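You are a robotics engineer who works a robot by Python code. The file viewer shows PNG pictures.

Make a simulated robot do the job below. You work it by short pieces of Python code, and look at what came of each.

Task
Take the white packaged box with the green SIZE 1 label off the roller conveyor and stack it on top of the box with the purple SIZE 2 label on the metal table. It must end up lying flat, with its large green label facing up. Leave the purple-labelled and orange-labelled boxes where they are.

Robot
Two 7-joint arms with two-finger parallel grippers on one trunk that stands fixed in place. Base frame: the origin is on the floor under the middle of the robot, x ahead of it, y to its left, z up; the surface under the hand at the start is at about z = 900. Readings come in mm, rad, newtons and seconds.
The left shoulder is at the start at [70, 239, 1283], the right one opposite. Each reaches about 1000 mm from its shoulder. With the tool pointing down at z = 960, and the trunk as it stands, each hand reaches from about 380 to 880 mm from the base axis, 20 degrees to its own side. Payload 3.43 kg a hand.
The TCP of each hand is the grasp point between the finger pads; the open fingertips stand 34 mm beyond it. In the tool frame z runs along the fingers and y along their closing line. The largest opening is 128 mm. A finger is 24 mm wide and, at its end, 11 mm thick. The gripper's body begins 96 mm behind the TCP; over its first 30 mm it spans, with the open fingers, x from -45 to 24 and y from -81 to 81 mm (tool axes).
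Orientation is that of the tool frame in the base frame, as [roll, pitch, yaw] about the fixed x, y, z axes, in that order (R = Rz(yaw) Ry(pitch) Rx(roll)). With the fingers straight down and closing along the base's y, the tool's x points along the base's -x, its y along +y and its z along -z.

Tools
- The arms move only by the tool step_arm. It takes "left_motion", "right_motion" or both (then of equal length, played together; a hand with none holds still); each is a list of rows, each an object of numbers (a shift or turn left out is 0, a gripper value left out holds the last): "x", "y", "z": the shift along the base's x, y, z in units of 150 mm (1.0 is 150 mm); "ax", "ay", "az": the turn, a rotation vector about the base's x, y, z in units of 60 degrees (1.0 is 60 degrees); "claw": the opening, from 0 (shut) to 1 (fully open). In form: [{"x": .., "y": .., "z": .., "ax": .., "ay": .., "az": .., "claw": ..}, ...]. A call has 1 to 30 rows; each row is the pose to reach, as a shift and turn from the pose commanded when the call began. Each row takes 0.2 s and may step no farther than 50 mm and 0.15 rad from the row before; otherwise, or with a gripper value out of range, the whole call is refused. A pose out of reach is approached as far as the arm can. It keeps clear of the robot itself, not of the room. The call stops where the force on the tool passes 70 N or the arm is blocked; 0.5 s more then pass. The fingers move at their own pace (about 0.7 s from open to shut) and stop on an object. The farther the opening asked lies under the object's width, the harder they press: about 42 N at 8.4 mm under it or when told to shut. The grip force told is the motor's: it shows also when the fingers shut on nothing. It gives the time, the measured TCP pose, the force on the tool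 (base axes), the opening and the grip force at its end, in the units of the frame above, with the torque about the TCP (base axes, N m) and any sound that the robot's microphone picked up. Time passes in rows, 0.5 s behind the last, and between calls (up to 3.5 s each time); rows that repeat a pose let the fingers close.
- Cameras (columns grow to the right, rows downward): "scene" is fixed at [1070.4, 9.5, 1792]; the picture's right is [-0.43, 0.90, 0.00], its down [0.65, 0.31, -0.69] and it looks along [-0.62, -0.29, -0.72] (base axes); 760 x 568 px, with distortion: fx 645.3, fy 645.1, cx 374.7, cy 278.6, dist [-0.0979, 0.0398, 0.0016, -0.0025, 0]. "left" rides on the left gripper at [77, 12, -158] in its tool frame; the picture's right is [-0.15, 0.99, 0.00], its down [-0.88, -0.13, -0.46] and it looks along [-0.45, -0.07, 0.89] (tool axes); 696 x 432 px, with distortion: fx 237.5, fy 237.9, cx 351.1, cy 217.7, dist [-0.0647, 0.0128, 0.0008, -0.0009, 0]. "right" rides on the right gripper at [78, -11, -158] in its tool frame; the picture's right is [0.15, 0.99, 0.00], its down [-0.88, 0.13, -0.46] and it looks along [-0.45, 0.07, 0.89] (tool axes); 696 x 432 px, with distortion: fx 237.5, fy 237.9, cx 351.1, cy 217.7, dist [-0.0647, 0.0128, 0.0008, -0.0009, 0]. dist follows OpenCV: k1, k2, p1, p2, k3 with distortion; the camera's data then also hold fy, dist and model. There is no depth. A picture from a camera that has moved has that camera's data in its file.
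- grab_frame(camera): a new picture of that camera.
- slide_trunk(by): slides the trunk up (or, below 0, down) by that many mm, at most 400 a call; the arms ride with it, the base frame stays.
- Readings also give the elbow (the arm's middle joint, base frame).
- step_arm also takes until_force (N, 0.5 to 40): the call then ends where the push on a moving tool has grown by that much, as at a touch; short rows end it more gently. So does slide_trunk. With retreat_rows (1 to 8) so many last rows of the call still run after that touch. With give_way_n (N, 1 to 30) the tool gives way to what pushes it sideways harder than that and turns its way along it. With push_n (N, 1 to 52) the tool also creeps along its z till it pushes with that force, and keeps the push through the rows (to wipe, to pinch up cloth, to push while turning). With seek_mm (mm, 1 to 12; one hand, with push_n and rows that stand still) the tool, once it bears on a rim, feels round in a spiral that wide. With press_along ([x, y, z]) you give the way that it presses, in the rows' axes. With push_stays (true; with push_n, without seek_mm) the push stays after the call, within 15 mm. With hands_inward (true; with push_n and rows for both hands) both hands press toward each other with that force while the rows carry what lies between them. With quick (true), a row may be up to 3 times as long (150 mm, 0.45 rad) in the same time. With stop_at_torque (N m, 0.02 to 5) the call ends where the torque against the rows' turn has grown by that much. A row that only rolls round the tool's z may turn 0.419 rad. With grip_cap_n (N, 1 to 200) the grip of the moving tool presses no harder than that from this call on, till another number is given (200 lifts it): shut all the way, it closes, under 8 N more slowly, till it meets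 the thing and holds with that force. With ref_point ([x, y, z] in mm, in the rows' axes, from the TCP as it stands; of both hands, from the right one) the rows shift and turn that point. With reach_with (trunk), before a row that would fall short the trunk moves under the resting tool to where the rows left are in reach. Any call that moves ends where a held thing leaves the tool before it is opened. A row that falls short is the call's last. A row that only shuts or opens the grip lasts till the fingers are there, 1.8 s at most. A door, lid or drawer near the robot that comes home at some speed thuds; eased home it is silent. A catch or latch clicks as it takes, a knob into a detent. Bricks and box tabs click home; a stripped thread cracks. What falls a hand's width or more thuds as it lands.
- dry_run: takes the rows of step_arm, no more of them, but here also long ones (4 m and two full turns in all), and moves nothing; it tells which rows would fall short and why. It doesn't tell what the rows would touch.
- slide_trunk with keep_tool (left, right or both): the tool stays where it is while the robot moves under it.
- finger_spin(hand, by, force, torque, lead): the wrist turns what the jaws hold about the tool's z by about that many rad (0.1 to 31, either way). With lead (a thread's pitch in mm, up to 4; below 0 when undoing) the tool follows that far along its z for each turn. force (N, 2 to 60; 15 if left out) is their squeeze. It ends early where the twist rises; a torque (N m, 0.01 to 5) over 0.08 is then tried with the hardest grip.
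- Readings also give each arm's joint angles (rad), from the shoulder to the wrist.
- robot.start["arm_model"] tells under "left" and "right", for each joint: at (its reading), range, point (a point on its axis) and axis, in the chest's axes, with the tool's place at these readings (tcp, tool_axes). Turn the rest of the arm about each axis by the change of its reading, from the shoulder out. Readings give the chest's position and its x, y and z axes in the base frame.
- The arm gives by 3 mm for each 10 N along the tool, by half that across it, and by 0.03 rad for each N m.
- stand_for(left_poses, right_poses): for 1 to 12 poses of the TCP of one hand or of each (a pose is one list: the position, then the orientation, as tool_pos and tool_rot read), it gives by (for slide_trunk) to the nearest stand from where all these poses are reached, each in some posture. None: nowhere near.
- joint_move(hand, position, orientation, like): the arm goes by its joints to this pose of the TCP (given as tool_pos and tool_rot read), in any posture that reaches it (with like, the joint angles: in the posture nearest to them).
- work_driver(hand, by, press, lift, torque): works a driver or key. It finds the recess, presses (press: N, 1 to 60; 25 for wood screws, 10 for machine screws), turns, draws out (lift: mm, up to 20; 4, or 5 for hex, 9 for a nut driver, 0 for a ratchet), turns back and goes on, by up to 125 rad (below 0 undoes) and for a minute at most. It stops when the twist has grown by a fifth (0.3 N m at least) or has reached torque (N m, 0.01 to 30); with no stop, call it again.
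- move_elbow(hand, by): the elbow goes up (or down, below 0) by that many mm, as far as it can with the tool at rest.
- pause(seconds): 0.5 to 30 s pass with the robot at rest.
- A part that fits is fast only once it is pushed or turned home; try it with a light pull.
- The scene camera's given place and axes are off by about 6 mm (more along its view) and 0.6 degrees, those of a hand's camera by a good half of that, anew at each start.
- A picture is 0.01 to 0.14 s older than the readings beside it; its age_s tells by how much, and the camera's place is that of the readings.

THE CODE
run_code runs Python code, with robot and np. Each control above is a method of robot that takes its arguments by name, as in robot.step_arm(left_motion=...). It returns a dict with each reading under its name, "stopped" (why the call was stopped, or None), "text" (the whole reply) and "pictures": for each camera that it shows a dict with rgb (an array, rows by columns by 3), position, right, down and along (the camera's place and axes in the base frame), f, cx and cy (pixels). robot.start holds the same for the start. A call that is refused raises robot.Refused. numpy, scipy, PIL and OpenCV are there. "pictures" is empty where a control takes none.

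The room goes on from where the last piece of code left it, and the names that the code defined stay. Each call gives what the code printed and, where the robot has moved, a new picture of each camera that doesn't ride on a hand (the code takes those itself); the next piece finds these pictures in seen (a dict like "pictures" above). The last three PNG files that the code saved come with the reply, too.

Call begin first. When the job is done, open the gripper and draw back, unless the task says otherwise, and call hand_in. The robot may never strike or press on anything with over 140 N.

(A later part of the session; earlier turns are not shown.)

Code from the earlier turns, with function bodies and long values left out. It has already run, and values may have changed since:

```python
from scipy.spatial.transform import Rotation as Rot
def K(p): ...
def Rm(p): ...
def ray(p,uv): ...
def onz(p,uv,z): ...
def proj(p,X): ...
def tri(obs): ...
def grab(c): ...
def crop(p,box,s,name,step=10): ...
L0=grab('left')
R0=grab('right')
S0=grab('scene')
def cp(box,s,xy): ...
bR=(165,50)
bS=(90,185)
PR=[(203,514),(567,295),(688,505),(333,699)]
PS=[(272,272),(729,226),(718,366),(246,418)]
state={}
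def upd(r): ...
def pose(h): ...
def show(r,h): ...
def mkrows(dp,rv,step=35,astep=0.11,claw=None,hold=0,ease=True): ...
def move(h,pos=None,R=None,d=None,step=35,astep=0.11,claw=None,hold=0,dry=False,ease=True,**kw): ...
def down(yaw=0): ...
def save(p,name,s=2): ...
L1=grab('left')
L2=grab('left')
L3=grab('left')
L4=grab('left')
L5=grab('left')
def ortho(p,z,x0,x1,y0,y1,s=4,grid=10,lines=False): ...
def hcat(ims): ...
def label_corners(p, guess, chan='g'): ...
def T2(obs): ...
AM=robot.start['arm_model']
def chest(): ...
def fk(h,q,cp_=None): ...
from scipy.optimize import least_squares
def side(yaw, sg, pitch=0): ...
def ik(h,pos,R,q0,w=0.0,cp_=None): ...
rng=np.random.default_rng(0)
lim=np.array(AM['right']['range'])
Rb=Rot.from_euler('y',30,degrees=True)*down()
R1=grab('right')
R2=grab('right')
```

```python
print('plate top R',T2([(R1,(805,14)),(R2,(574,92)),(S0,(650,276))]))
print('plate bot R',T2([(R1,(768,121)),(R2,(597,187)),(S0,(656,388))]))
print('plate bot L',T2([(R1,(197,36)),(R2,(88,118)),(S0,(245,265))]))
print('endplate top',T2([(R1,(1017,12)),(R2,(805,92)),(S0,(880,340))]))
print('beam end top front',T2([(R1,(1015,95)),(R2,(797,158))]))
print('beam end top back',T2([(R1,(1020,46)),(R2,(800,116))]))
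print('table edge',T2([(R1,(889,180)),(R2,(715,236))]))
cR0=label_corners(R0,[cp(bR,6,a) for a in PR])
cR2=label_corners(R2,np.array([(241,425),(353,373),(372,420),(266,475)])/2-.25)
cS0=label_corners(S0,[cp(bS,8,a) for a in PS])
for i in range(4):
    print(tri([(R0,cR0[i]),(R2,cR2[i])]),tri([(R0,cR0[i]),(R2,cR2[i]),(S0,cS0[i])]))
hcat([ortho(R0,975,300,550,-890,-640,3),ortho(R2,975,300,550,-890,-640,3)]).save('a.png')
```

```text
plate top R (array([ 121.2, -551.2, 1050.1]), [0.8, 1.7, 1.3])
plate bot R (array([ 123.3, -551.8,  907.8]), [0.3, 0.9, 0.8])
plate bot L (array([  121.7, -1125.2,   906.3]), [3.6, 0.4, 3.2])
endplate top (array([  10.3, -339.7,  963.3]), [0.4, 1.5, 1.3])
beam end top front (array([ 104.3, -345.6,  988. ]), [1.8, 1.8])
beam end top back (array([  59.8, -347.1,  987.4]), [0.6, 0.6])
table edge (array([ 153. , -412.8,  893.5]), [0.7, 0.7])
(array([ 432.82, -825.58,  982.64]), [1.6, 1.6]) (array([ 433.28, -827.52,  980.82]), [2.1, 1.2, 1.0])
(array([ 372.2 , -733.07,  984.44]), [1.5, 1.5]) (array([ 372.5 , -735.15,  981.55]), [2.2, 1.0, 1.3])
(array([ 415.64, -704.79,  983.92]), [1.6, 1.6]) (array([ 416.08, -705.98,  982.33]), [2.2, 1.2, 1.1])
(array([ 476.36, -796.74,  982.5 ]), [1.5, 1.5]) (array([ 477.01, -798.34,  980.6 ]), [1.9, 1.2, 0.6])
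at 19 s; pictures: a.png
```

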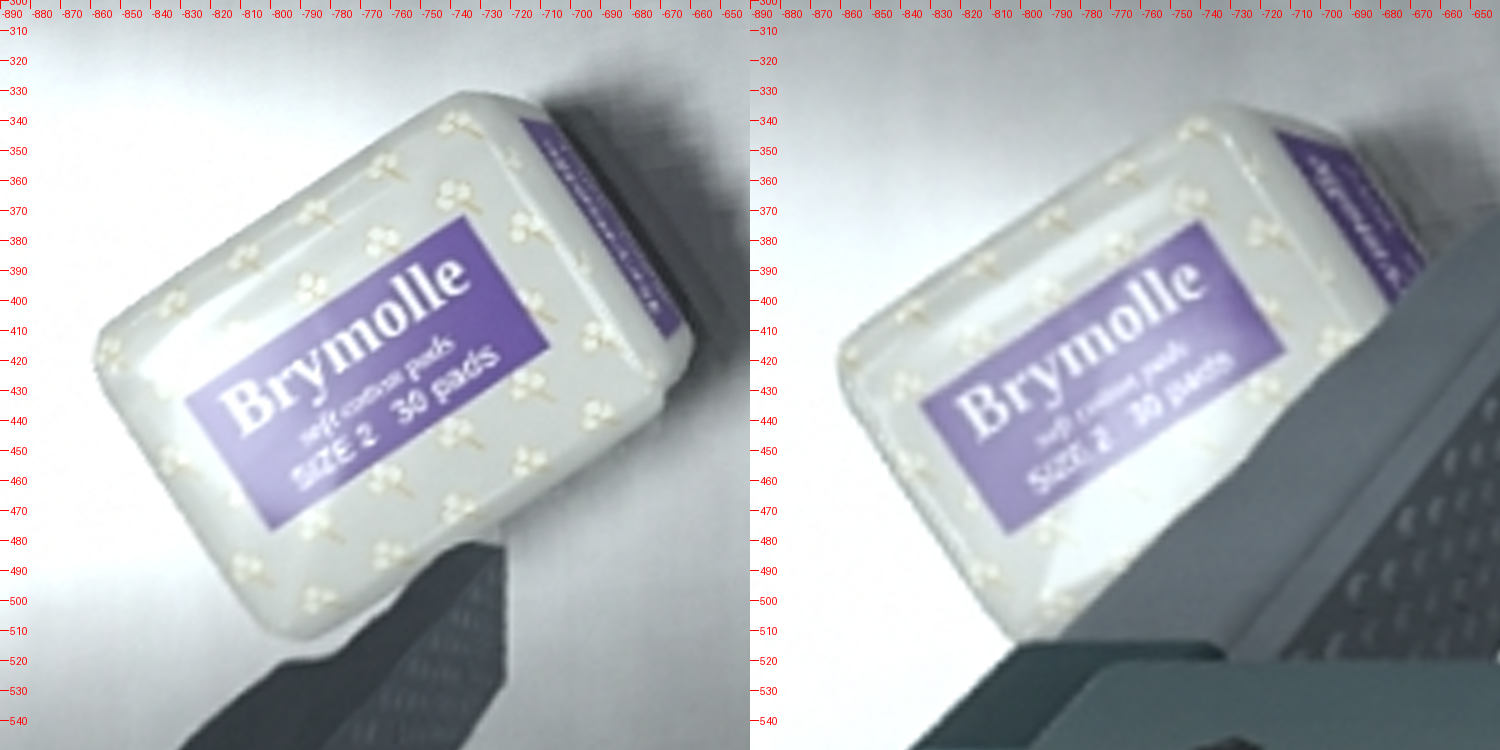

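```python
OBS={'plate':([115,-1135,900],[128,-548,1053]),'beam':([55,-560,900],[112,-335,992]),'endplate':([5,-348,830],[165,-325,1000]),
'table':([-350,-1140,700],[1200,-345,902]),'wall':([120,-1150,900],[1200,-1130,1060]),'conv':([440,-180,600],[900,1200,900]),'rail':([503,-70,880],[553,350,972]),'G155':([503,-175,880],[900,-42,997]),
'lev1':([455,-92,930],[505,3,975]),'lev2':([455,212,930],[505,305,975]),'blue':([455,-160,880],[505,-85,950])}
def dbox(P,b): return np.linalg.norm(np.maximum(0,np.maximum(np.array(b[0])-P,P-np.array(b[1]))),axis=-1)
def clear(h,q,cp_=None):
    P,t,R=fk(h,q,cp_)
    out={}
    for nm,a,b,r in [('upper',P[1],P[3],62),('fore',P[3],P[4],60),('fore2',P[4],P[5],55),('wrist',P[5],t-R[:,2]*150,58)]:
        S=a+(b-a)*np.linspace(0,1,15)[:,None]
        d={k:dbox(S,o).min()-r for k,o in OBS.items()};k=min(d,key=d.get);out[nm]=(k,int(d[k]))
    return out
cUp=np.array(state['chest position'])+[0,0,170]
for name,pos,yaw in [('pick',[462,70,1005],0),('place',[357,-665,1016],-56.6)]:
  for sg in(1,-1):
    sols=[]
    for i in range(30):
        q,e=ik('right',np.array(pos),side(yaw,sg),rng.uniform(lim[:,0],lim[:,1]),cp_=cUp)
        if e<1:
            P,_,_=fk('right',q,cUp);sols.append((q,P[3],np.minimum(q-lim[:,0],lim[:,1]-q).min(),min(clear('right',q,cUp).values(),key=lambda a:a[1])))
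    print(name,sg)
    for s in sorted(sols,key=lambda s:s[1][2]):print('  ',s[0],s[1].round(),round(s[2],2),s[3])
r=move('right',pos=[400,-420,1200],dry=True);print(r.keys())
```

```text
pick 1
   [-0.04  0.04 -1.08  1.67  1.58  1.08 -0.05] [  68. -228. 1024.] 0.45 ('endplate', 37)
   [ 0.03  0.08 -1.18  1.67  1.64  1.18 -0.04] [  95. -241. 1024.] 0.48 ('endplate', 25)
   [ 0.09  0.1  -1.25  1.67  1.69  1.25 -0.03] [ 117. -250. 1026.] 0.5 ('endplate', 17)
   [-0.18 -0.04 -0.9   1.67  1.43  0.88 -0.03] [  16. -194. 1029.] 0.36 ('endplate', 72)
   [-0.37 -0.26 -0.59  1.67 -2.12 -0.54 -2.98] [ -54. -111. 1062.] 0.02 ('lev1', 102)
   [-0.38 -0.27 -0.58  1.67 -2.14 -0.53 -2.97] [ -55. -108. 1064.] 0.03 ('lev1', 102)
   [-0.39 -0.29 -0.56  1.67  0.96  0.51  0.2 ] [ -59. -101. 1067.] 0.12 ('lev1', 102)
   [-0.41 -0.31 -0.53  1.67 -2.24 -0.48 -2.9 ] [ -63.  -93. 1071.] 0.09 ('lev1', 102)
   [-0.41 -0.32 -0.52  1.67  0.86  0.47  0.27] [ -65.  -88. 1074.] 0.08 ('lev1', 102)
   [-0.42 -0.33 -0.51  1.67 -2.29 -0.46 -2.86] [ -66.  -86. 1075.] 0.08 ('lev1', 102)
   [-0.42 -0.34 -0.5   1.67 -2.32 -0.45 -2.84] [ -67.  -83. 1077.] 0.07 ('lev1', 102)
   [ 0.56  0.1  -1.86  1.67 -1.02 -1.82 -2.98] [ 291. -252. 1085.] 0.02 ('lev1', 102)
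   [-0.44 -0.37 -0.46  1.67  0.69  0.41  0.4 ] [ -72.  -68. 1085.] 0.03 ('lev1', 102)
   [-0.45 -0.38 -0.45  1.67  0.67  0.41  0.41] [ -73.  -66. 1086.] 0.02 ('lev1', 102)
   [ 0.58  0.1  -1.89  1.67 -1.   -1.84 -2.97] [ 298. -249. 1089.] 0.03 ('lev1', 102)
pick -1
   [ 0.17  0.12 -1.37  1.67 -1.37 -1.37 -0.02] [ 152. -259. 1032.] 0.52 ('endplate', 11)
   [ 0.19  0.12 -1.39  1.67 -1.36 -1.39 -0.01] [ 158. -260. 1033.] 0.53 ('endplate', 10)
   [-0.23 -0.09 -0.82  1.67 -1.79 -0.8  -0.01] [  -3. -177. 1035.] 0.31 ('endplate', 90)
   [ 0.25  0.13 -1.46  1.67 -1.31 -1.46  0.01] [ 179. -263. 1038.] 0.53 ('endplate', 12)
   [ 0.32  0.14 -1.55  1.67 -1.25 -1.54  0.03] [ 205. -265. 1046.] 0.47 ('endplate', 23)
   [-0.31 -0.18 -0.69  1.67 -1.95 -0.65  0.06] [ -34. -142. 1048.] 0.22 ('lev1', 102)
   [-0.33 -0.2  -0.67  1.67 -1.99 -0.62  0.08] [ -39. -135. 1051.] 0.2 ('lev1', 102)
   [-0.37 -0.26 -0.59  1.67  1.02  0.54 -2.98] [ -54. -111. 1062.] 0.02 ('lev1', 102)
   [-0.39 -0.28 -0.56  1.67  0.97  0.51 -2.95] [ -58. -103. 1066.] 0.05 ('lev1', 102)
   [-0.41 -0.31 -0.52  1.67  0.88  0.48 -2.89] [ -64.  -91. 1073.] 0.09 ('lev1', 102)
   [-0.41 -0.32 -0.52  1.67  0.87  0.47 -2.88] [ -64.  -90. 1073.] 0.08 ('lev1', 102)
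   [ 0.53  0.11 -1.82  1.67 -1.06 -1.78  0.14] [ 279. -256. 1078.] 0.23 ('endplate', 92)
   [-0.44 -0.37 -0.46  1.67 -2.44 -0.42  0.39] [ -72.  -69. 1085.] 0.03 ('lev1', 102)
   [ 0.56  0.1  -1.86  1.67  2.12  1.82 -2.98] [ 291. -252. 1085.] 0.02 ('lev1', 102)
   [-0.44 -0.37 -0.46  1.67 -2.45 -0.42  0.4 ] [ -72.  -68. 1085.] 0.03 ('lev1', 102)
   [ 0.7   0.05 -2.05  1.67 -0.85 -1.97  0.28] [ 337. -230. 1116.] 0.04 ('lev1', 102)
   [ 0.71  0.04 -2.06  1.67 -0.83 -1.98  0.29] [ 340. -227. 1119.] 0.03 ('lev1', 102)
place 1
   [-0.16 -0.15  0.91  1.85 -0.83 -0.09  2.43] [  23. -199. 1028.] 0.25 ('endplate', -49)
   [-0.07 -0.21  1.03  1.85  0.76 -0.09  0.76] [  58. -176. 1028.] 0.19 ('endplate', -48)
   [-0.17 -0.14  0.89  1.85 -0.95 -0.11  2.57] [  17. -203. 1028.] 0.26 ('endplate', -49)
   [-0.   -0.25  1.13  1.85 -2.    0.17 -2.82] [  84. -162. 1031.] 0.15 ('endplate', -46)
   [ 0.06 -0.27  1.2   1.85 -1.9   0.24 -2.96] [ 106. -153. 1034.] 0.04 ('endplate', -40)
   [ 0.07 -0.28  1.22  1.85 -1.89  0.25 -2.98] [ 112. -151. 1035.] 0.02 ('endplate', -37)
   [-0.37  0.08  0.58  1.85  1.84  0.46 -0.  ] [ -59. -290. 1047.] 0.48 ('endplate', -43)
   [ 0.41 -0.32  1.66  1.85  1.28 -0.65 -0.12] [ 236. -134. 1071.] 0.08 ('endplate', 18)
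   [-0.47  0.27  0.38  1.85  1.87  0.71  0.13] [ -89. -364. 1075.] 0.67 ('beam', -20)
   [-0.5   0.33  0.32  1.85 -1.25 -0.79 -2.97] [ -94. -388. 1086.] 0.03 ('beam', -16)
   [ 0.56 -0.29  1.85  1.85  1.24 -0.82 -0.2 ] [ 286. -144. 1094.] 0.11 ('endplate', 37)
   [-0.56  0.7  -0.02  1.85  2.04  1.22  0.38] [ -77. -513. 1158.] 0.59 ('plate', 0)
   [ 1.04  0.05  2.52  1.85  0.97 -1.48 -0.55] [ 425. -278. 1214.] 0.04 ('table', 56)
   [-0.34  1.1  -0.64  1.85 -0.84 -1.66 -2.47] [  25. -612. 1246.] 0.35 ('plate', -3)
   [ 2.85  2.01  2.42  1.85 -0.82 -1.69 -2.44] [  36. -616. 1252.] 0.12 ('plate', 0)
   [ 2.86  2.01  2.41  1.85 -0.81 -1.7  -2.43] [  37. -617. 1253.] 0.11 ('plate', 0)
   [ 0.38  1.24 -1.62  1.85  2.58  1.91  0.97] [ 133. -633. 1296.] 0.1 ('plate', 31)
   [ 0.62  1.23 -1.92  1.85  2.66  1.96  1.06] [ 162. -631. 1305.] 0.05 ('plate', 41)
   [ 0.68  1.21 -2.01  1.85 -0.45 -1.97 -2.05] [ 172. -629. 1308.] 0.04 ('plate', 43)
place -1
   [-0.12 -0.18  0.97  1.85 -0.12 -0.06 -1.46] [  39. -187. 1028.] 0.22 ('endplate', -49)
   [-0.11 -0.18  0.97  1.85 -0.06 -0.06 -1.52] [  40. -187. 1028.] 0.22 ('endplate', -49)
   [-0.16 -0.15  0.91  1.85  2.32  0.09  2.43] [  23. -199. 1028.] 0.25 ('endplate', -49)
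   [-0.08 -0.2   1.01  1.85 -2.58  0.07  0.98] [  52. -179. 1028.] 0.2 ('endplate', -48)
   [-0.05 -0.22  1.06  1.85  0.91 -0.1  -2.54] [  64. -172. 1029.] 0.18 ('endplate', -48)
   [-0.04 -0.23  1.07  1.85 -2.17  0.11  0.53] [  68. -170. 1029.] 0.17 ('endplate', -48)
   [-0.27 -0.05  0.75  1.85  1.88  0.26  2.97] [ -20. -238. 1033.] 0.04 ('endplate', -48)
   [ 0.07 -0.28  1.22  1.85  1.25 -0.25 -2.97] [ 110. -151. 1034.] 0.03 ('endplate', -38)
   [-0.31 -0.01  0.69  1.85 -1.29 -0.33 -0.1 ] [ -36. -256. 1038.] 0.4 ('endplate', -51)
   [-0.53  0.43  0.23  1.85 -1.21 -0.92  0.23] [ -96. -425. 1104.] 0.62 ('beam', -10)
   [ 0.67 -0.25  2.    1.85  1.2  -0.95  2.88] [ 323. -159. 1115.] 0.12 ('endplate', 50)
   [ 0.76 -0.21  2.11  1.85 -1.97  1.06 -0.31] [ 350. -175. 1133.] 0.19 ('table', 55)
   [ 0.77 -0.2   2.13  1.85 -1.98  1.08 -0.32] [ 355. -179. 1137.] 0.2 ('table', 55)
   [-0.55  0.81 -0.15  1.85 -1.04 -1.35  0.45] [ -57. -546. 1182.] 0.6 ('plate', -9)
   [-0.54  0.86 -0.2   1.85 -1.02 -1.39  0.48] [ -48. -558. 1192.] 0.61 ('plate', -12)
   [-0.49  0.96 -0.34  1.85 -0.96 -1.5   0.55] [ -23. -582. 1213.] 0.51 ('plate', -14)
   [ 2.89  1.99  2.36  1.85  2.35  1.72 -2.41] [  45. -619. 1257.] 0.07 ('plate', 2)
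   [ 2.92  1.98  2.32  1.85  2.36  1.73 -2.4 ] [  49. -621. 1260.] 0.05 ('plate', 3)
   [-0.17  1.17 -0.89  1.85 -0.76 -1.75  0.76] [  59. -624. 1264.] 0.26 ('plate', 6)
   [ 0.01  1.22 -1.15  1.85 -0.69 -1.82  0.84] [  87. -630. 1278.] 0.19 ('plate', 16)
   [ 0.58  1.23 -1.87  1.85 -0.49 -1.95  1.05] [ 157. -631. 1304.] 0.06 ('plate', 39)
   [ 0.6   1.23 -1.9   1.85 -0.49 -1.95  1.06] [ 160. -631. 1305.] 0.05 ('plate', 40)
   [ 0.63  1.22 -1.94  1.85 -0.47 -1.96  1.07] [ 164. -631. 1306.] 0.05 ('plate', 41)
   [ 0.76  1.2  -2.11  1.85 -0.42 -1.99  1.13] [ 183. -628. 1311.] 0.02 ('plate', 46)
every row is in reach
dict_keys(['stopped', 'text', 'every row is in reach', 'pictures'])
at 19 s; pictures: scene
```

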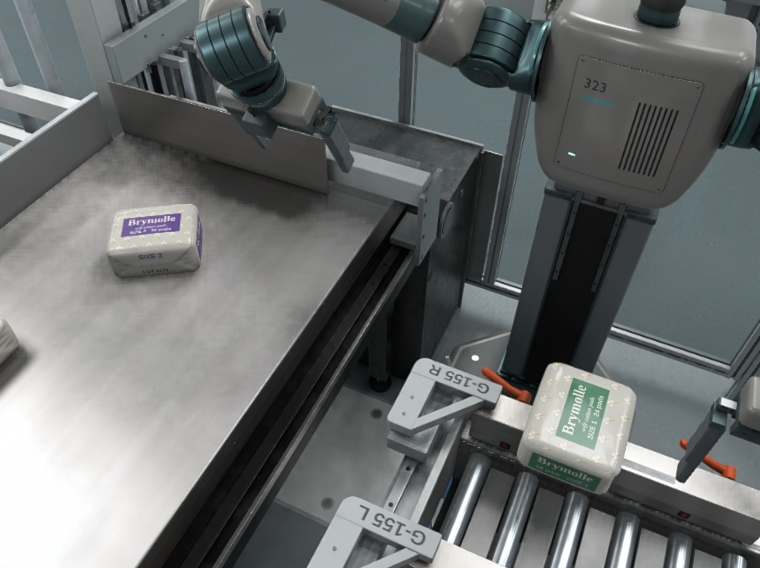

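```python
r=upd(robot.slide_trunk(by=170));print(r['text'])
def ony(p,uv,y):
    o,d=ray(p,np.array(uv)/2-.25); return (o+d*(y-o[1])/d[1]).round()
for uv in [(838,380),(850,385),(835,530),(880,340),(862,345)]: print(uv,ony(S0,uv,-345),ony(S0,uv,-335))
def ik_el(h,pos,R,el,q0):
    lim=np.array(AM[h]['range'])
    def f(q):
        P,t,Rt=fk(h,q)
        return np.r_[(t-pos),200*Rot.from_matrix(Rt@R.inv().as_matrix()).as_rotvec(),0.01*(P[3]-el),0.3*(q-q0)]
    r=least_squares(f,np.clip(q0,lim[:,0]+.06,lim[:,1]-.06),bounds=(lim[:,0]+.05,lim[:,1]-.05),max_nfev=100)
    return r.x,np.linalg.norm(r.fun[:6])
def rep(q,h='right'):
    P,t,R=fk(h,q);print(np.array(q),'el',P[3].round(),'wr',P[5].round(),'tcp',t.round(),'z',R[:,2],min(clear(h,q).values(),key=lambda a:a[1]))
qn=np.array(state['right_joint angles'])
qa,e=ik_el('right',np.array([560,-120,1200]),side(10,1),np.array([60,-215,1030]),np.array([-0.1,0,-0.6,1.9,1.4,0.5,0]));print(e)
for t in np.linspace(0,1,11):rep(qn+(qa-qn)*t)
print()
for pos,yaw,el in [([400,70,1100],0,[20,-195,1030]),([400,70,1005],0,[20,-195,1030]),([462,70,1005],0,[20,-195,1030])]:
    q,e=ik_el('right',np.array(pos),side(yaw,1),np.array(el),np.array([-0.18,-0.04,-0.9,1.67,1.43,0.88,0]));print(round(e,2),end=' ');rep(q)
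for yaw in(-56.6,-66.6,-76.6):
  for el in ([300,-140,1100],[380,-200,1160]):
    q,e=ik_el('right',np.array([357,-665,1016]),side(yaw,1),np.array(el),np.array([0.56,-0.29,1.85,1.85,1.24,-0.82,-0.2]));print(yaw,round(e,2),end=' ');rep(q)
```

```text
t: 21.2
left_tool_pos: [601.0, 261.6, 1298.8]
left_tool_rot: [-3.139, -0.002, 3.141]
left_ft_force: [0.0, -0.3, -0.2]
left_ft_torque: [-0.02, 0.01, -0.01]
left_width: 128.0
left_finger_force: 0.0
left_joint angles: [1.662, 0.784, -1.492, 1.744, -1.475, 1.702, -2.173]
left_elbow: [396.2, 519.8, 1485.0]
right_tool_pos: [400.6, -420.5, 1418.2]
right_tool_rot: [-3.141, -0.52, 3.139]
right_ft_force: [-0.8, 0.6, -0.5]
right_ft_torque: [0.02, 0.02, -0.02]
right_width: 128.1
right_finger_force: 0.1
right_joint angles: [2.496, 1.011, -2.391, 1.84, 2.314, -1.908, 0.656]
right_elbow: [236.8, -589.5, 1633.0]
trunk travel left (down, up): [-933.0, 7.0]
chest position: [-8.8, -0.4, 1454.2]
chest axes: [[1.0, 0.0, 0.0061], [0.0, 1.0, 0.0003], [-0.0061, -0.0003, 1.0]]
(838, 380) [ 115. -345.  984.] [ 142. -335. 1006.]
(850, 385) [  78. -345.  951.] [ 106. -335.  975.]
(835, 530) [  95. -345.  753.] [ 122. -335.  782.]
(880, 340) [  -8. -345.  951.] [  23. -335.  974.]
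(862, 345) [  50. -345.  983.] [  79. -335. 1006.]
0.03317588087579335
[ 2.5   1.01 -2.39  1.84  2.31 -1.91  0.66] el [ 237. -589. 1636.] wr [ 529. -419. 1618.] tcp [ 409. -420. 1414.] z [-0.5  -0.   -0.86] ('endplate', 399)
[ 2.24  0.92 -2.19  1.89  2.36 -1.65  0.47] el [ 301. -564. 1612.] wr [ 552. -342. 1566.] tcp [ 442. -312. 1360.] z [-0.47  0.13 -0.87] ('endplate', 399)
[ 1.98  0.84 -1.99  1.94  2.41 -1.39  0.28] el [ 359. -536. 1565.] wr [ 558. -269. 1507.] tcp [ 445. -193. 1314.] z [-0.48  0.32 -0.82] ('G155', 386)
[ 1.72  0.75 -1.78  1.99  2.46 -1.13  0.09] el [ 402. -506. 1497.] wr [ 546. -204. 1450.] tcp [ 424.  -76. 1294.] z [-0.52  0.54 -0.66] ('G155', 338)
[ 1.47  0.66 -1.58  2.04  2.51 -0.87 -0.09] el [ 426. -475. 1415.] wr [ 521. -151. 1401.] tcp [ 396.   25. 1307.] z [-0.53  0.75 -0.4 ] ('G155', 312)
[ 1.21  0.57 -1.38  2.09  2.56 -0.61 -0.28] el [ 424. -444. 1325.] wr [ 490. -114. 1362.] tcp [ 382.   95. 1348.] z [-0.46  0.89 -0.06] ('G155', 299)
[ 0.95  0.49 -1.18  2.14  2.61 -0.35 -0.47] el [ 396. -412. 1235.] wr [ 459.  -94. 1331.] tcp [ 400.  125. 1397.] z [-0.25  0.93  0.28] ('G155', 239)
[ 0.69  0.4  -0.98  2.19  2.66 -0.09 -0.65] el [ 342. -379. 1153.] wr [ 430.  -90. 1304.] tcp [ 451.  112. 1424.] z [0.09 0.86 0.51] ('endplate', 173)
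[ 0.43  0.31 -0.77  2.24  2.71  0.17 -0.84] el [ 265. -347. 1087.] wr [ 402. -102. 1274.] tcp [ 516.   59. 1404.] z [0.48 0.68 0.55] ('endplate', 70)
[ 0.18  0.22 -0.57  2.29  2.76  0.43 -1.03] el [ 170. -316. 1043.] wr [ 371. -127. 1239.] tcp [ 564.  -23. 1325.] z [0.82 0.44 0.36] ('endplate', -17)
[-0.08  0.13 -0.37  2.34  2.81  0.69 -1.21] el [  65. -284. 1026.] wr [ 328. -161. 1200.] tcp [ 560. -120. 1200.] z [0.98 0.17 0.  ] ('endplate', -13)

0.0 [-0.18  0.03 -1.11  1.99  1.58  1.08 -0.35] el [   6. -220. 1029.] wr [ 164.   70. 1100.] tcp [ 400.   70. 1100.] z [ 1. -0. -0.] ('endplate', 46)
0.01 [-0.2   0.04 -1.06  1.72  1.43  1.05 -0.03] el [   1. -226. 1029.] wr [ 164.   70. 1005.] tcp [ 400.   70. 1005.] z [ 1. -0. -0.] ('endplate', 41)
0.0 [-0.17 -0.04 -0.91  1.67  1.44  0.89 -0.03] el [  19. -196. 1029.] wr [ 226.   70. 1005.] tcp [ 462.   70. 1005.] z [ 1. -0. -0.] ('endplate', 70)
-56.6 0.0 [ 0.6  -0.28  1.89  1.85  1.23 -0.86 -0.22] el [ 297. -148. 1100.] wr [ 227. -468. 1016.] tcp [ 357. -665. 1016.] z [ 0.55 -0.83 -0.  ] ('endplate', 41)
-56.6 0.0 [ 0.85 -0.15  2.24  1.85  1.12 -1.18 -0.38] el [ 378. -200. 1157.] wr [ 227. -468. 1016.] tcp [ 357. -665. 1016.] z [ 0.55 -0.83 -0.  ] ('table', 56)
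-66.6 0.0 [ 0.61 -0.34  1.82  1.83  1.34 -0.6  -0.35] el [ 300. -125. 1109.] wr [ 263. -448. 1016.] tcp [ 357. -665. 1016.] z [ 0.4  -0.92 -0.  ] ('table', 55)
-66.6 0.0 [ 0.9  -0.21  2.22  1.83  1.23 -0.97 -0.5 ] el [ 388. -176. 1172.] wr [ 263. -448. 1016.] tcp [ 357. -665. 1016.] z [ 0.4  -0.92  0.  ] ('table', 55)
-76.6 0.02 [ 0.72 -0.35  1.88  1.79  1.56 -0.48 -0.65] el [ 333. -120. 1135.] wr [ 302. -435. 1016.] tcp [ 357. -665. 1016.] z [ 0.23 -0.97  0.  ] ('table', 55)
-76.6 0.01 [ 0.92 -0.26  2.17  1.79  1.43 -0.75 -0.69] el [ 394. -156. 1184.] wr [ 302. -435. 1016.] tcp [ 357. -665. 1016.] z [ 0.23 -0.97  0.  ] ('table', 55)
at 21 s; pictures: scene
```

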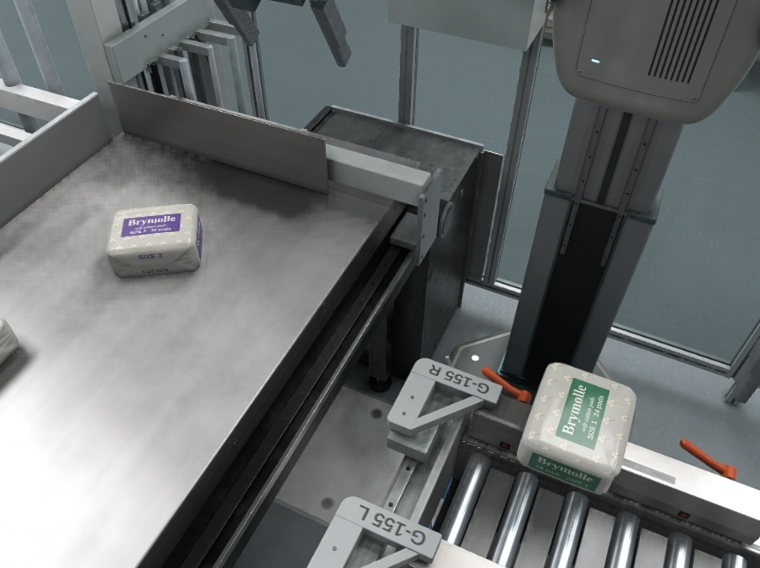

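```python
OBS['endplate']=([-10,-348,750],[145,-328,1005])
def path_check(qs,n=5):
    for a,b in zip(qs[:-1],qs[1:]):
        for t in np.linspace(0,1,n+1)[1:]:rep(a+(b-a)*t)
        print()
qb,e=ik_el('right',np.array([480,-20,1200]),side(15,1),np.array([290,-290,1090]),np.array([0.5,0.15,-1.7,1.9,2.0,1.5,-0.2]));print(e)
qc,e=ik_el('right',np.array([420,70,1120]),side(0,1),np.array([200,-280,1050]),qb);print(e)
path_check([qn,qb,qc],8)
q=np.array([-0.17,-0.04,-0.91,1.67,1.44,0.89,-0.03]);qs=[q]
for pos,yaw,el in [([462,70,1110],0,[20,-195,1030]),([540,-20,1110],-5,[40,-195,1030]),([600,-150,1110],-15,[60,-190,1030]),([610,-300,1110],-30,[90,-180,1030]),([570,-450,1110],-45,[130,-160,1035]),([490,-570,1110],-55,[220,-135,1065]),([380,-660,1090],-62,[300,-140,1105]),([357,-665,1016],-62,[320,-145,1115])]:
    q,e=ik_el('right',np.array(pos),side(yaw,1),np.array(el),q);qs.append(q);print(round(e,2),end=' ');rep(q)
```

```text
0.023168764831732174
0.0036790933940338603
[ 2.25  0.94 -2.27  1.91  2.3  -1.49  0.53] el [ 294. -571. 1607.] wr [ 548. -358. 1539.] tcp [ 459. -315. 1325.] z [-0.38  0.18 -0.91] ('endplate', 395)
[ 2.    0.88 -2.15  1.98  2.29 -1.08  0.4 ] el [ 345. -550. 1559.] wr [ 546. -298. 1456.] tcp [ 480. -197. 1254.] z [-0.28  0.43 -0.86] ('G155', 336)
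[ 1.75  0.81 -2.03  2.05  2.28 -0.66  0.28] el [ 383. -529. 1495.] wr [ 523. -244. 1378.] tcp [ 477.  -80. 1214.] z [-0.19  0.7  -0.69] ('G155', 263)
[ 1.5   0.74 -1.91  2.12  2.27 -0.25  0.15] el [ 404. -506. 1418.] wr [ 482. -195. 1310.] tcp [ 465.   18. 1210.] z [-0.07  0.9  -0.42] ('G155', 219)
[ 1.25  0.68 -1.79  2.19  2.26  0.17  0.02] el [ 403. -482. 1334.] wr [ 428. -154. 1258.] tcp [ 460.   79. 1230.] z [ 0.14  0.98 -0.12] ('G155', 200)
[ 1.    0.61 -1.67  2.26  2.25  0.58 -0.11] el [ 378. -457. 1250.] wr [ 368. -120. 1223.] tcp [ 471.   90. 1251.] z [0.44 0.89 0.12] ('G155', 197)
[ 0.75  0.54 -1.55  2.33  2.24  0.99 -0.23] el [ 331. -432. 1173.] wr [ 308.  -96. 1205.] tcp [ 486.   53. 1245.] z [0.76 0.63 0.17] ('endplate', 192)
[ 0.5   0.48 -1.43  2.4   2.23  1.41 -0.36] el [ 263. -406. 1108.] wr [ 252.  -81. 1200.] tcp [ 480.  -20. 1200.] z [ 0.97  0.26 -0.  ] ('endplate', 102)

[ 0.48  0.43 -1.45  2.35  2.19  1.44 -0.35] el [ 258. -389. 1097.] wr [ 247.  -63. 1187.] tcp [ 477.  -10. 1186.] z [ 0.97  0.22 -0.01] ('endplate', 89)
[ 0.45  0.39 -1.46  2.3   2.14  1.47 -0.35] el [ 251. -371. 1087.] wr [ 241.  -44. 1175.] tcp [ 473.    0. 1173.] z [ 0.98  0.19 -0.01] ('endplate', 74)
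[ 0.43  0.34 -1.48  2.26  2.1   1.5  -0.34] el [ 245. -353. 1078.] wr [ 234.  -26. 1163.] tcp [ 467.   11. 1161.] z [ 0.99  0.16 -0.01] ('endplate', 61)
[ 0.41  0.3  -1.49  2.21  2.05  1.53 -0.34] el [ 237. -334. 1070.] wr [ 226.   -7. 1153.] tcp [ 460.   23. 1150.] z [ 0.99  0.12 -0.01] ('endplate', 50)
[ 0.38  0.26 -1.51  2.16  2.01  1.56 -0.33] el [ 229. -316. 1062.] wr [ 217.   12. 1143.] tcp [ 452.   34. 1140.] z [ 1.    0.09 -0.01] ('endplate', 40)
[ 0.36  0.21 -1.52  2.12  1.96  1.59 -0.33] el [ 221. -297. 1055.] wr [ 207.   32. 1134.] tcp [ 442.   46. 1132.] z [ 1.    0.06 -0.01] ('endplate', 33)
[ 0.34  0.17 -1.54  2.07  1.92  1.62 -0.32] el [ 211. -278. 1050.] wr [ 196.   51. 1127.] tcp [ 432.   58. 1125.] z [ 1.    0.03 -0.01] ('endplate', 32)
[ 0.31  0.12 -1.55  2.02  1.88  1.65 -0.32] el [ 202. -259. 1045.] wr [ 184.   70. 1120.] tcp [ 420.   70. 1120.] z [ 1.  0. -0.] ('endplate', 35)

0.0 [-0.15 -0.05 -0.95  1.96  1.67  0.94 -0.42] el [  24. -189. 1029.] wr [ 226.   70. 1110.] tcp [ 462.   70. 1110.] z [1. 0. 0.] ('endplate', 79)
0.0 [-0.12 -0.06 -0.68  1.98  1.82  0.78 -0.5 ] el [  41. -195. 1027.] wr [ 305.    1. 1110.] tcp [ 540.  -20. 1110.] z [ 1.   -0.09 -0.  ] ('endplate', 73)
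0.0 [-0.09 -0.09 -0.35  1.98  1.94  0.65 -0.59] el [  61. -191. 1026.] wr [ 372.  -89. 1110.] tcp [ 600. -150. 1110.] z [ 0.97 -0.26 -0.  ] ('G155', 64)
0.0 [-0.06 -0.13 -0.04  1.97  1.97  0.6  -0.63] el [  78. -181. 1027.] wr [ 406. -182. 1110.] tcp [ 610. -300. 1110.] z [ 0.87 -0.5  -0.  ] ('G155', 67)
0.0 [ 0.   -0.23  0.35  1.98  2.05  0.47 -0.77] el [ 101. -151. 1034.] wr [ 403. -283. 1110.] tcp [ 570. -450. 1110.] z [ 0.71 -0.71 -0.  ] ('endplate', 92)
0.01 [ 0.15 -0.35  0.84  2.02  2.73  0.27 -1.51] el [ 150. -114. 1050.] wr [ 355. -377. 1110.] tcp [ 490. -570. 1110.] z [ 0.57 -0.82 -0.  ] ('endplate', 97)
0.07 [ 0.02 -0.23  0.98  2.03  2.81  0.28 -1.39] el [  94. -168. 1030.] wr [ 269. -452. 1090.] tcp [ 380. -660. 1090.] z [ 0.47 -0.88  0.  ] ('endplate', 1)
0.07 [-0.01 -0.25  1.05  1.84  2.81  0.05 -1.35] el [  81. -162. 1031.] wr [ 246. -457. 1016.] tcp [ 357. -665. 1016.] z [ 0.47 -0.88  0.  ] ('endplate', -27)
at 21 s; pictures: none, as the robot has not moved
```

```python
move('left',pos=[580,400,1280],hold=1)
def jm(h,pos,R,q):
    r=upd(robot.joint_move(hand=h,position=[float(v) for v in pos],orientation=[float(v) for v in R.as_euler('xyz')],like=[float(v) for v in q]))
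    show(r,h);print('   q',r[h+'_joint angles'],'el',r[h+'_elbow'],min(clear(h,np.array(r[h+'_joint angles'])).values(),key=lambda a:a[1]));return r
qb,e=ik_el('right',np.array([480,20,1200]),side(20,1),np.array([340,-290,1120]),np.array([0.7,0.2,-1.8,2.0,2.2,1.6,-0.2]));print(e);rep(qb)
qm=(qn+qb)/2;rep(qm)
P,t,R=fk('right',qm)
jm('right',t,Rot.from_matrix(R),qm)
jm('right',[480,20,1200],side(20,1),qb)
R3=grab('right');save(R3,'a.png')
```

```text
t 23.6 stop None {'tool_pos': [580.2, 401.4, 1281.8], 'tool_rot': [-3.139, -0.001, 3.141], 'ft_force': [0.3, 0.2, -0.6], 'ft_torque': [-0.03, 0.01, 0.02], 'width': 128.0, 'finger_force': 0.0}
0.01882013364421601
[ 0.71  0.43 -1.64  2.37  2.29  1.51 -0.25] el [ 330. -386. 1142.] wr [ 258.  -61. 1200.] tcp [ 480.   20. 1200.] z [ 0.94  0.34 -0.  ] ('endplate', 166)
[ 1.6   0.72 -2.01  2.1   2.3  -0.2   0.2 ] el [ 412. -498. 1447.] wr [ 491. -196. 1318.] tcp [ 485.   13. 1207.] z [-0.03  0.88 -0.47] ('G155', 222)
t 27.6 stop None {'tool_pos': [485.5, 12.4, 1206.9], 'tool_rot': [2.087, 0.31, -2.937], 'ft_force': [-1.0, -0.1, 0.4], 'ft_torque': [-0.01, 0.0, 0.01], 'width': 128.1, 'finger_force': 0.1}
   q [1.531, 0.726, -1.939, 2.07, 2.206, -0.257, 0.278] el [411.2, -503.2, 1428.7] ('G155', 216)
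t 31.4 stop None {'tool_pos': [481.2, 20.3, 1199.4], 'tool_rot': [1.566, 0.003, 1.923], 'ft_force': [0.0, 0.6, -0.2], 'ft_torque': [0.02, 0.0, -0.03], 'width': 128.1, 'finger_force': 0.1}
   q [1.087, 0.339, -2.051, 2.335, 2.393, 1.796, 0.093] el [431.0, -354.1, 1249.4] ('lev1', 185)
at 31 s; pictures: scene, a.png
```

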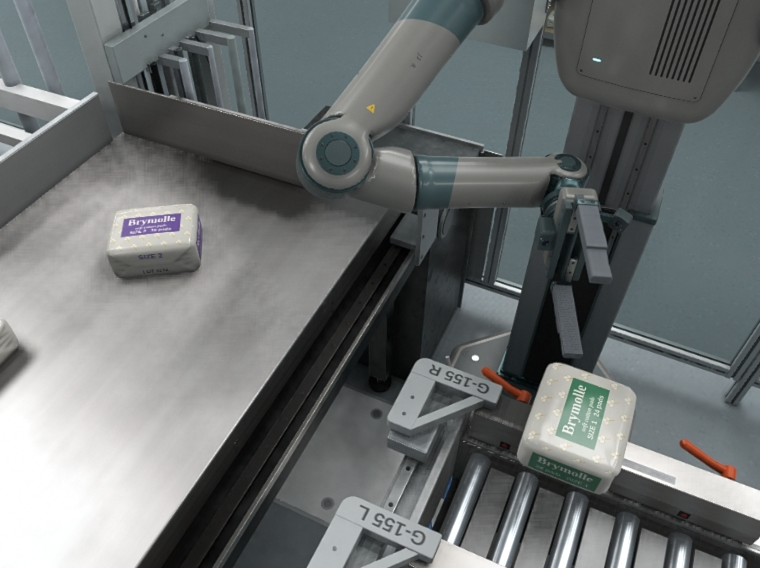

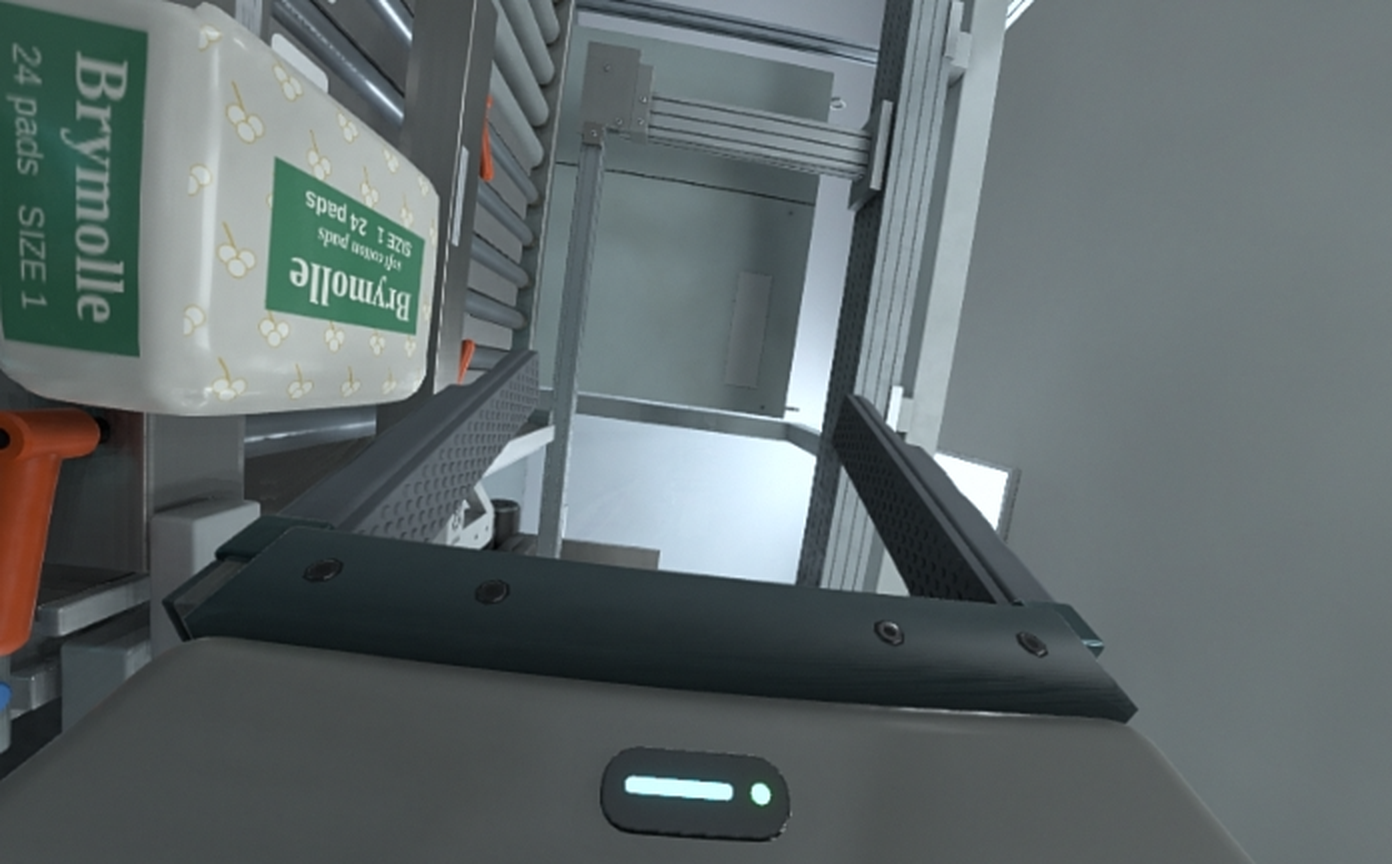

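```python
def st(h='right'):
    print('   q',state[h+'_joint angles'],'el',state[h+'_elbow'],min(clear(h,np.array(state[h+'_joint angles'])).values(),key=lambda a:a[1]))
move('right',pos=[400,68,1150],R=side(0,1),dry=True)
move('right',pos=[400,68,1005],R=side(0,1),dry=True)
r=upd(robot.move_elbow(hand='right',by=-90));show(r,'right');st()
move('right',pos=[440,50,1170],R=side(8,1),hold=1);st()
```

```text
every row is in reach
every row is in reach
t 32.9 stop None {'tool_pos': [481.0, 18.9, 1199.4], 'tool_rot': [1.573, 0.003, 1.921], 'ft_force': [-0.2, -0.5, -0.6], 'ft_torque': [0.01, 0.0, -0.01], 'width': 128.1, 'finger_force': 0.0}
   q [0.784, 0.428, -1.71, 2.34, 2.313, 1.541, -0.171] el [351.7, -387.7, 1163.1] ('lev1', 188)
t 34.5 stop None {'tool_pos': [437.8, 52.0, 1171.7], 'tool_rot': [1.569, 0.0, 1.706], 'ft_force': [0.7, 0.6, -1.0], 'ft_torque': [0.03, -0.03, -0.04], 'width': 128.1, 'finger_force': 0.2}
   q [0.513, 0.222, -1.621, 2.211, 2.07, 1.681, -0.34] el [277.5, -303.9, 1084.9] ('endplate', 92)
at 34 s; pictures: scene
```

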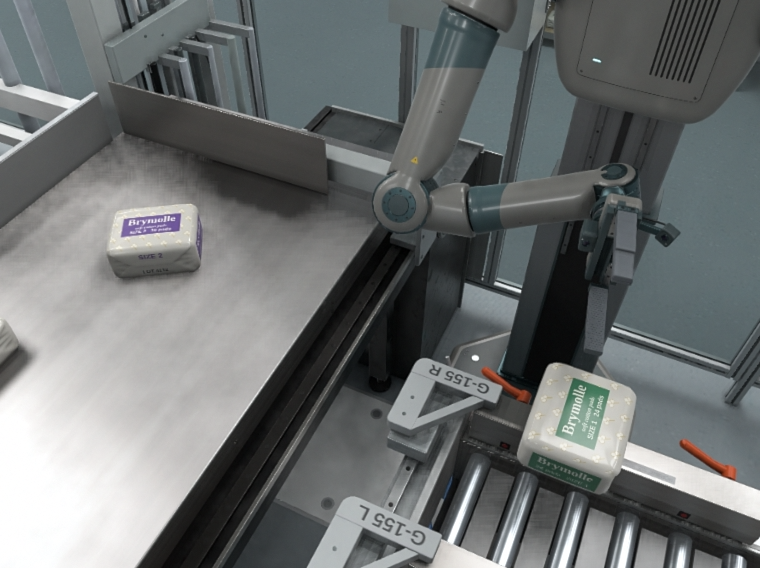

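```python
def clr(): return min(v[1] for v in clear('right',np.array(state['right_joint angles'])).values())
for pos,yaw in [([415,62,1145],3),([395,68,1115],0),([395,68,1075],0),([395,68,1040],0),([395,68,1005],0)]:
    r=move('right',pos=pos,R=side(yaw,1),hold=1);st()
    if r['stopped'] or clr()<28:break
R4=grab('right');save(R4,'a.png')
```

```text
t 36.2 stop None {'tool_pos': [417.2, 61.1, 1143.1], 'tool_rot': [1.568, -0.004, 1.623], 'ft_force': [-0.8, -0.5, 0.5], 'ft_torque': [0.03, 0.0, -0.02], 'width': 128.1, 'finger_force': 0.1}
   q [0.389, 0.164, -1.597, 2.11, 1.944, 1.682, -0.333] el [228.4, -276.8, 1057.1] ('endplate', 50)
t 37.9 stop None {'tool_pos': [392.5, 68.5, 1115.8], 'tool_rot': [1.57, 0.0, 1.574], 'ft_force': [0.0, -0.5, 0.5], 'ft_torque': [0.01, -0.05, 0.0], 'width': 128.1, 'finger_force': 0.0}
   q [0.281, 0.131, -1.578, 2.023, 1.84, 1.663, -0.305] el [188.0, -265.0, 1040.9] ('endplate', 25)
at 38 s; pictures: scene, a.png
```

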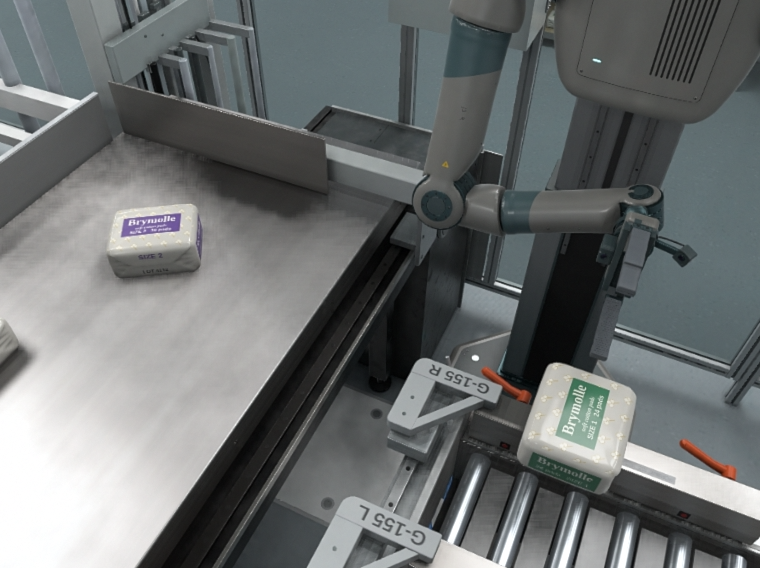

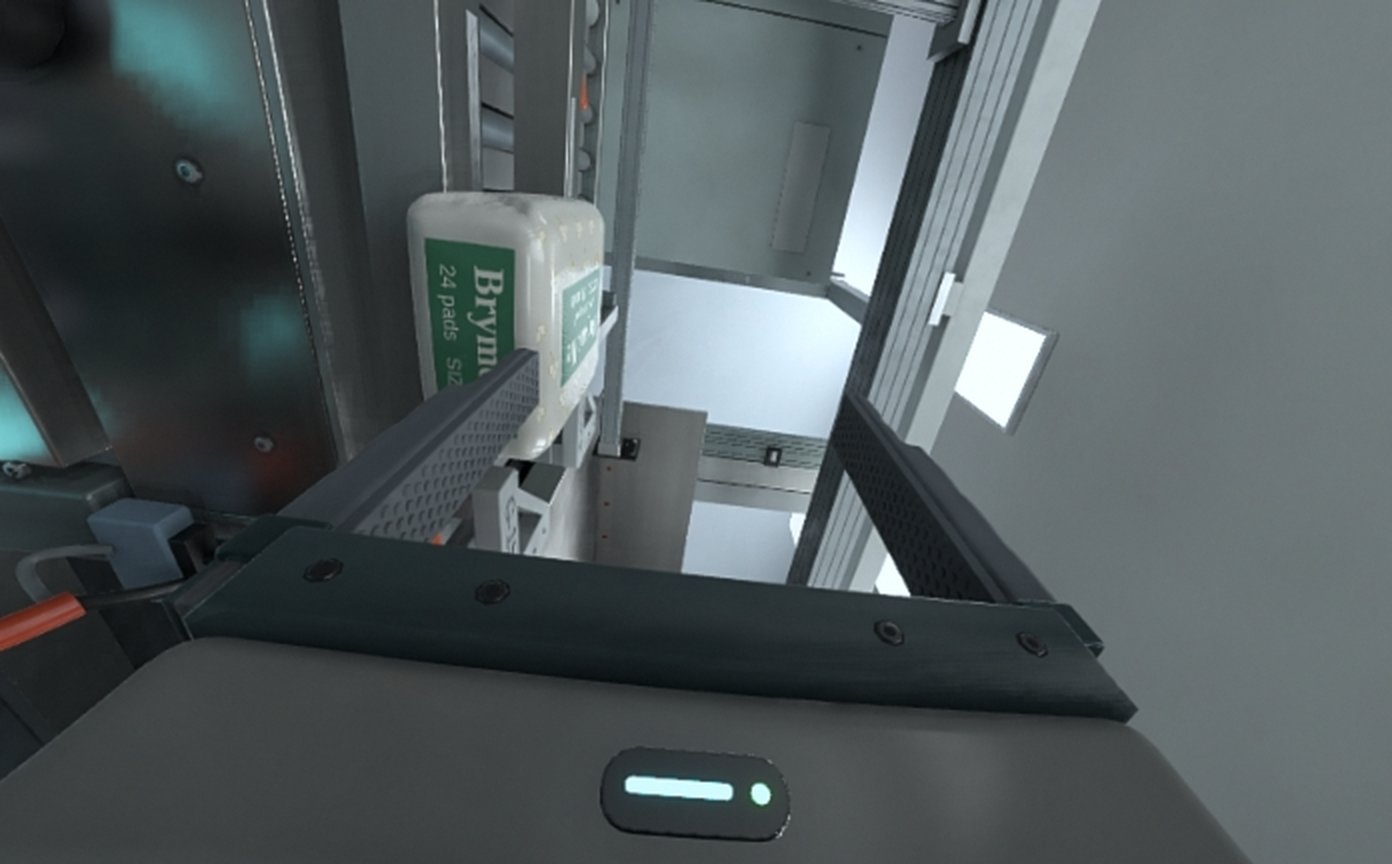

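```python
r=upd(robot.move_elbow(hand='right',by=22));show(r,'right');st()
for pos,yaw in [([400,68,1075],0),([400,68,1040],0),([400,68,1005],0)]:
    r=move('right',pos=pos,R=side(yaw,1),hold=1);st()
    if r['stopped'] or clr()<28:break
R5=grab('right');save(R5,'a.png')
```

```text
t 38.9 stop None {'tool_pos': [392.3, 68.3, 1115.9], 'tool_rot': [1.565, 0.0, 1.577], 'ft_force': [-0.8, 0.2, 0.0], 'ft_torque': [0.01, -0.03, 0.02], 'width': 128.1, 'finger_force': 0.1}
   q [0.415, 0.122, -1.716, 2.025, 1.916, 1.819, -0.255] el [237.8, -258.7, 1057.6] ('endplate', 66)
t 40.5 stop None {'tool_pos': [402.1, 66.2, 1075.7], 'tool_rot': [1.577, 0.005, 1.572], 'ft_force': [-0.3, -0.1, 0.1], 'ft_torque': [-0.01, 0.0, -0.01], 'width': 128.1, 'finger_force': 0.2}
   q [0.309, 0.148, -1.616, 1.925, 1.873, 1.674, -0.185] el [198.7, -269.8, 1045.4] ('endplate', 27)
at 41 s; pictures: scene, a.png
```

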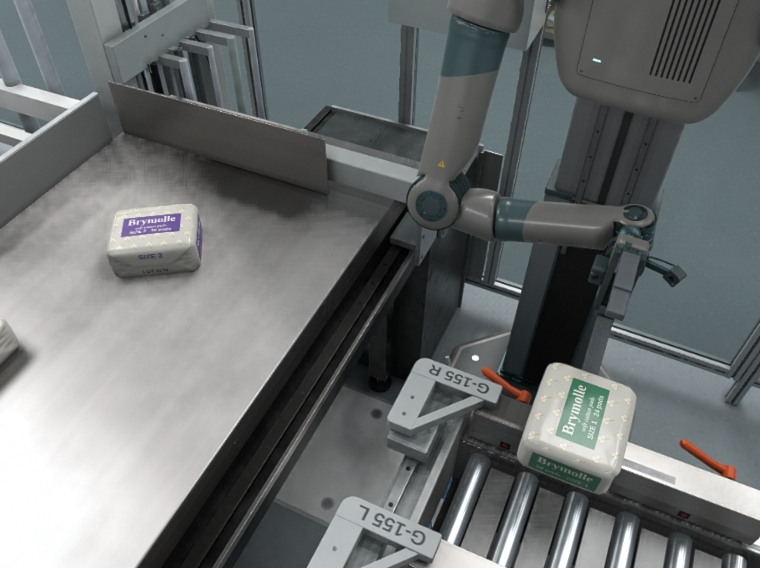

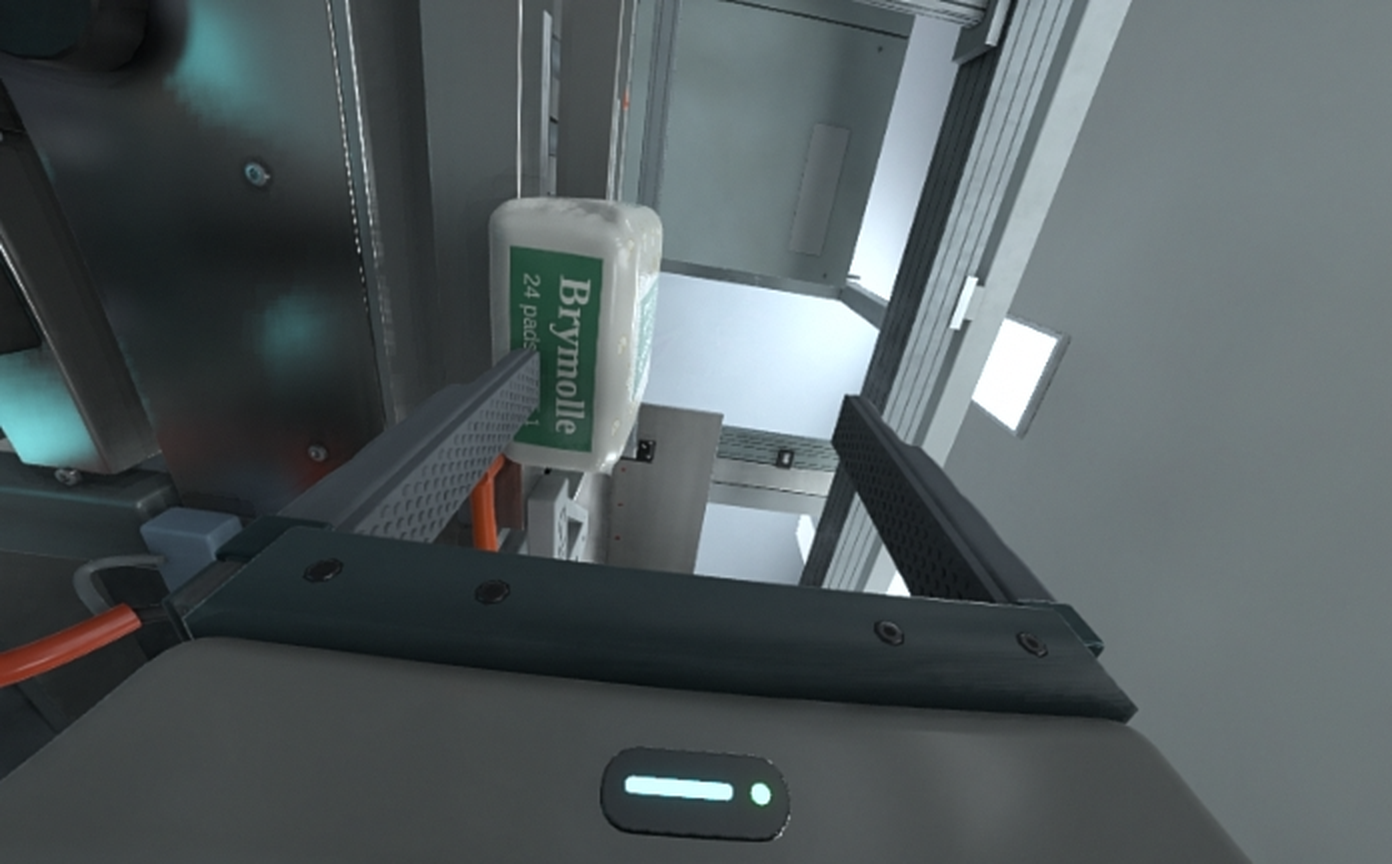

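```python
for pos,yaw in [([405,68,1050],0),([405,68,1027],0),([405,68,1005],0)]:
    r=move('right',pos=pos,R=side(yaw,1),hold=2);st()
    if r['stopped'] or clr()<12:break
R6=grab('right');save(R6,'a.png')
```

```text
t 41.4 stop None {'tool_pos': [406.0, 68.9, 1050.5], 'tool_rot': [1.569, -0.003, 1.564], 'ft_force': [-0.2, 0.9, -0.5], 'ft_torque': [0.01, -0.01, 0.0], 'width': 128.1, 'finger_force': 0.1}
   q [0.293, 0.143, -1.613, 1.84, 1.855, 1.651, -0.105] el [191.3, -266.4, 1040.8] ('endplate', 24)
t 42.3 stop None {'tool_pos': [404.5, 68.7, 1025.6], 'tool_rot': [1.569, -0.002, 1.575], 'ft_force': [-0.2, 0.0, -0.5], 'ft_torque': [0.01, 0.0, 0.03], 'width': 128.1, 'finger_force': 0.1}
   q [0.288, 0.147, -1.627, 1.775, 1.852, 1.637, -0.037] el [187.7, -268.0, 1041.9] ('endplate', 21)
t 43.0 stop None {'tool_pos': [404.4, 67.9, 1005.5], 'tool_rot': [1.574, 0.003, 1.565], 'ft_force': [0.5, 0.0, 0.3], 'ft_torque': [-0.01, 0.05, -0.01], 'width': 128.1, 'finger_force': 0.1}
   q [0.272, 0.143, -1.621, 1.716, 1.847, 1.625, 0.01] el [185.1, -267.1, 1041.0] ('endplate', 18)
at 43 s; pictures: scene, a.png
```

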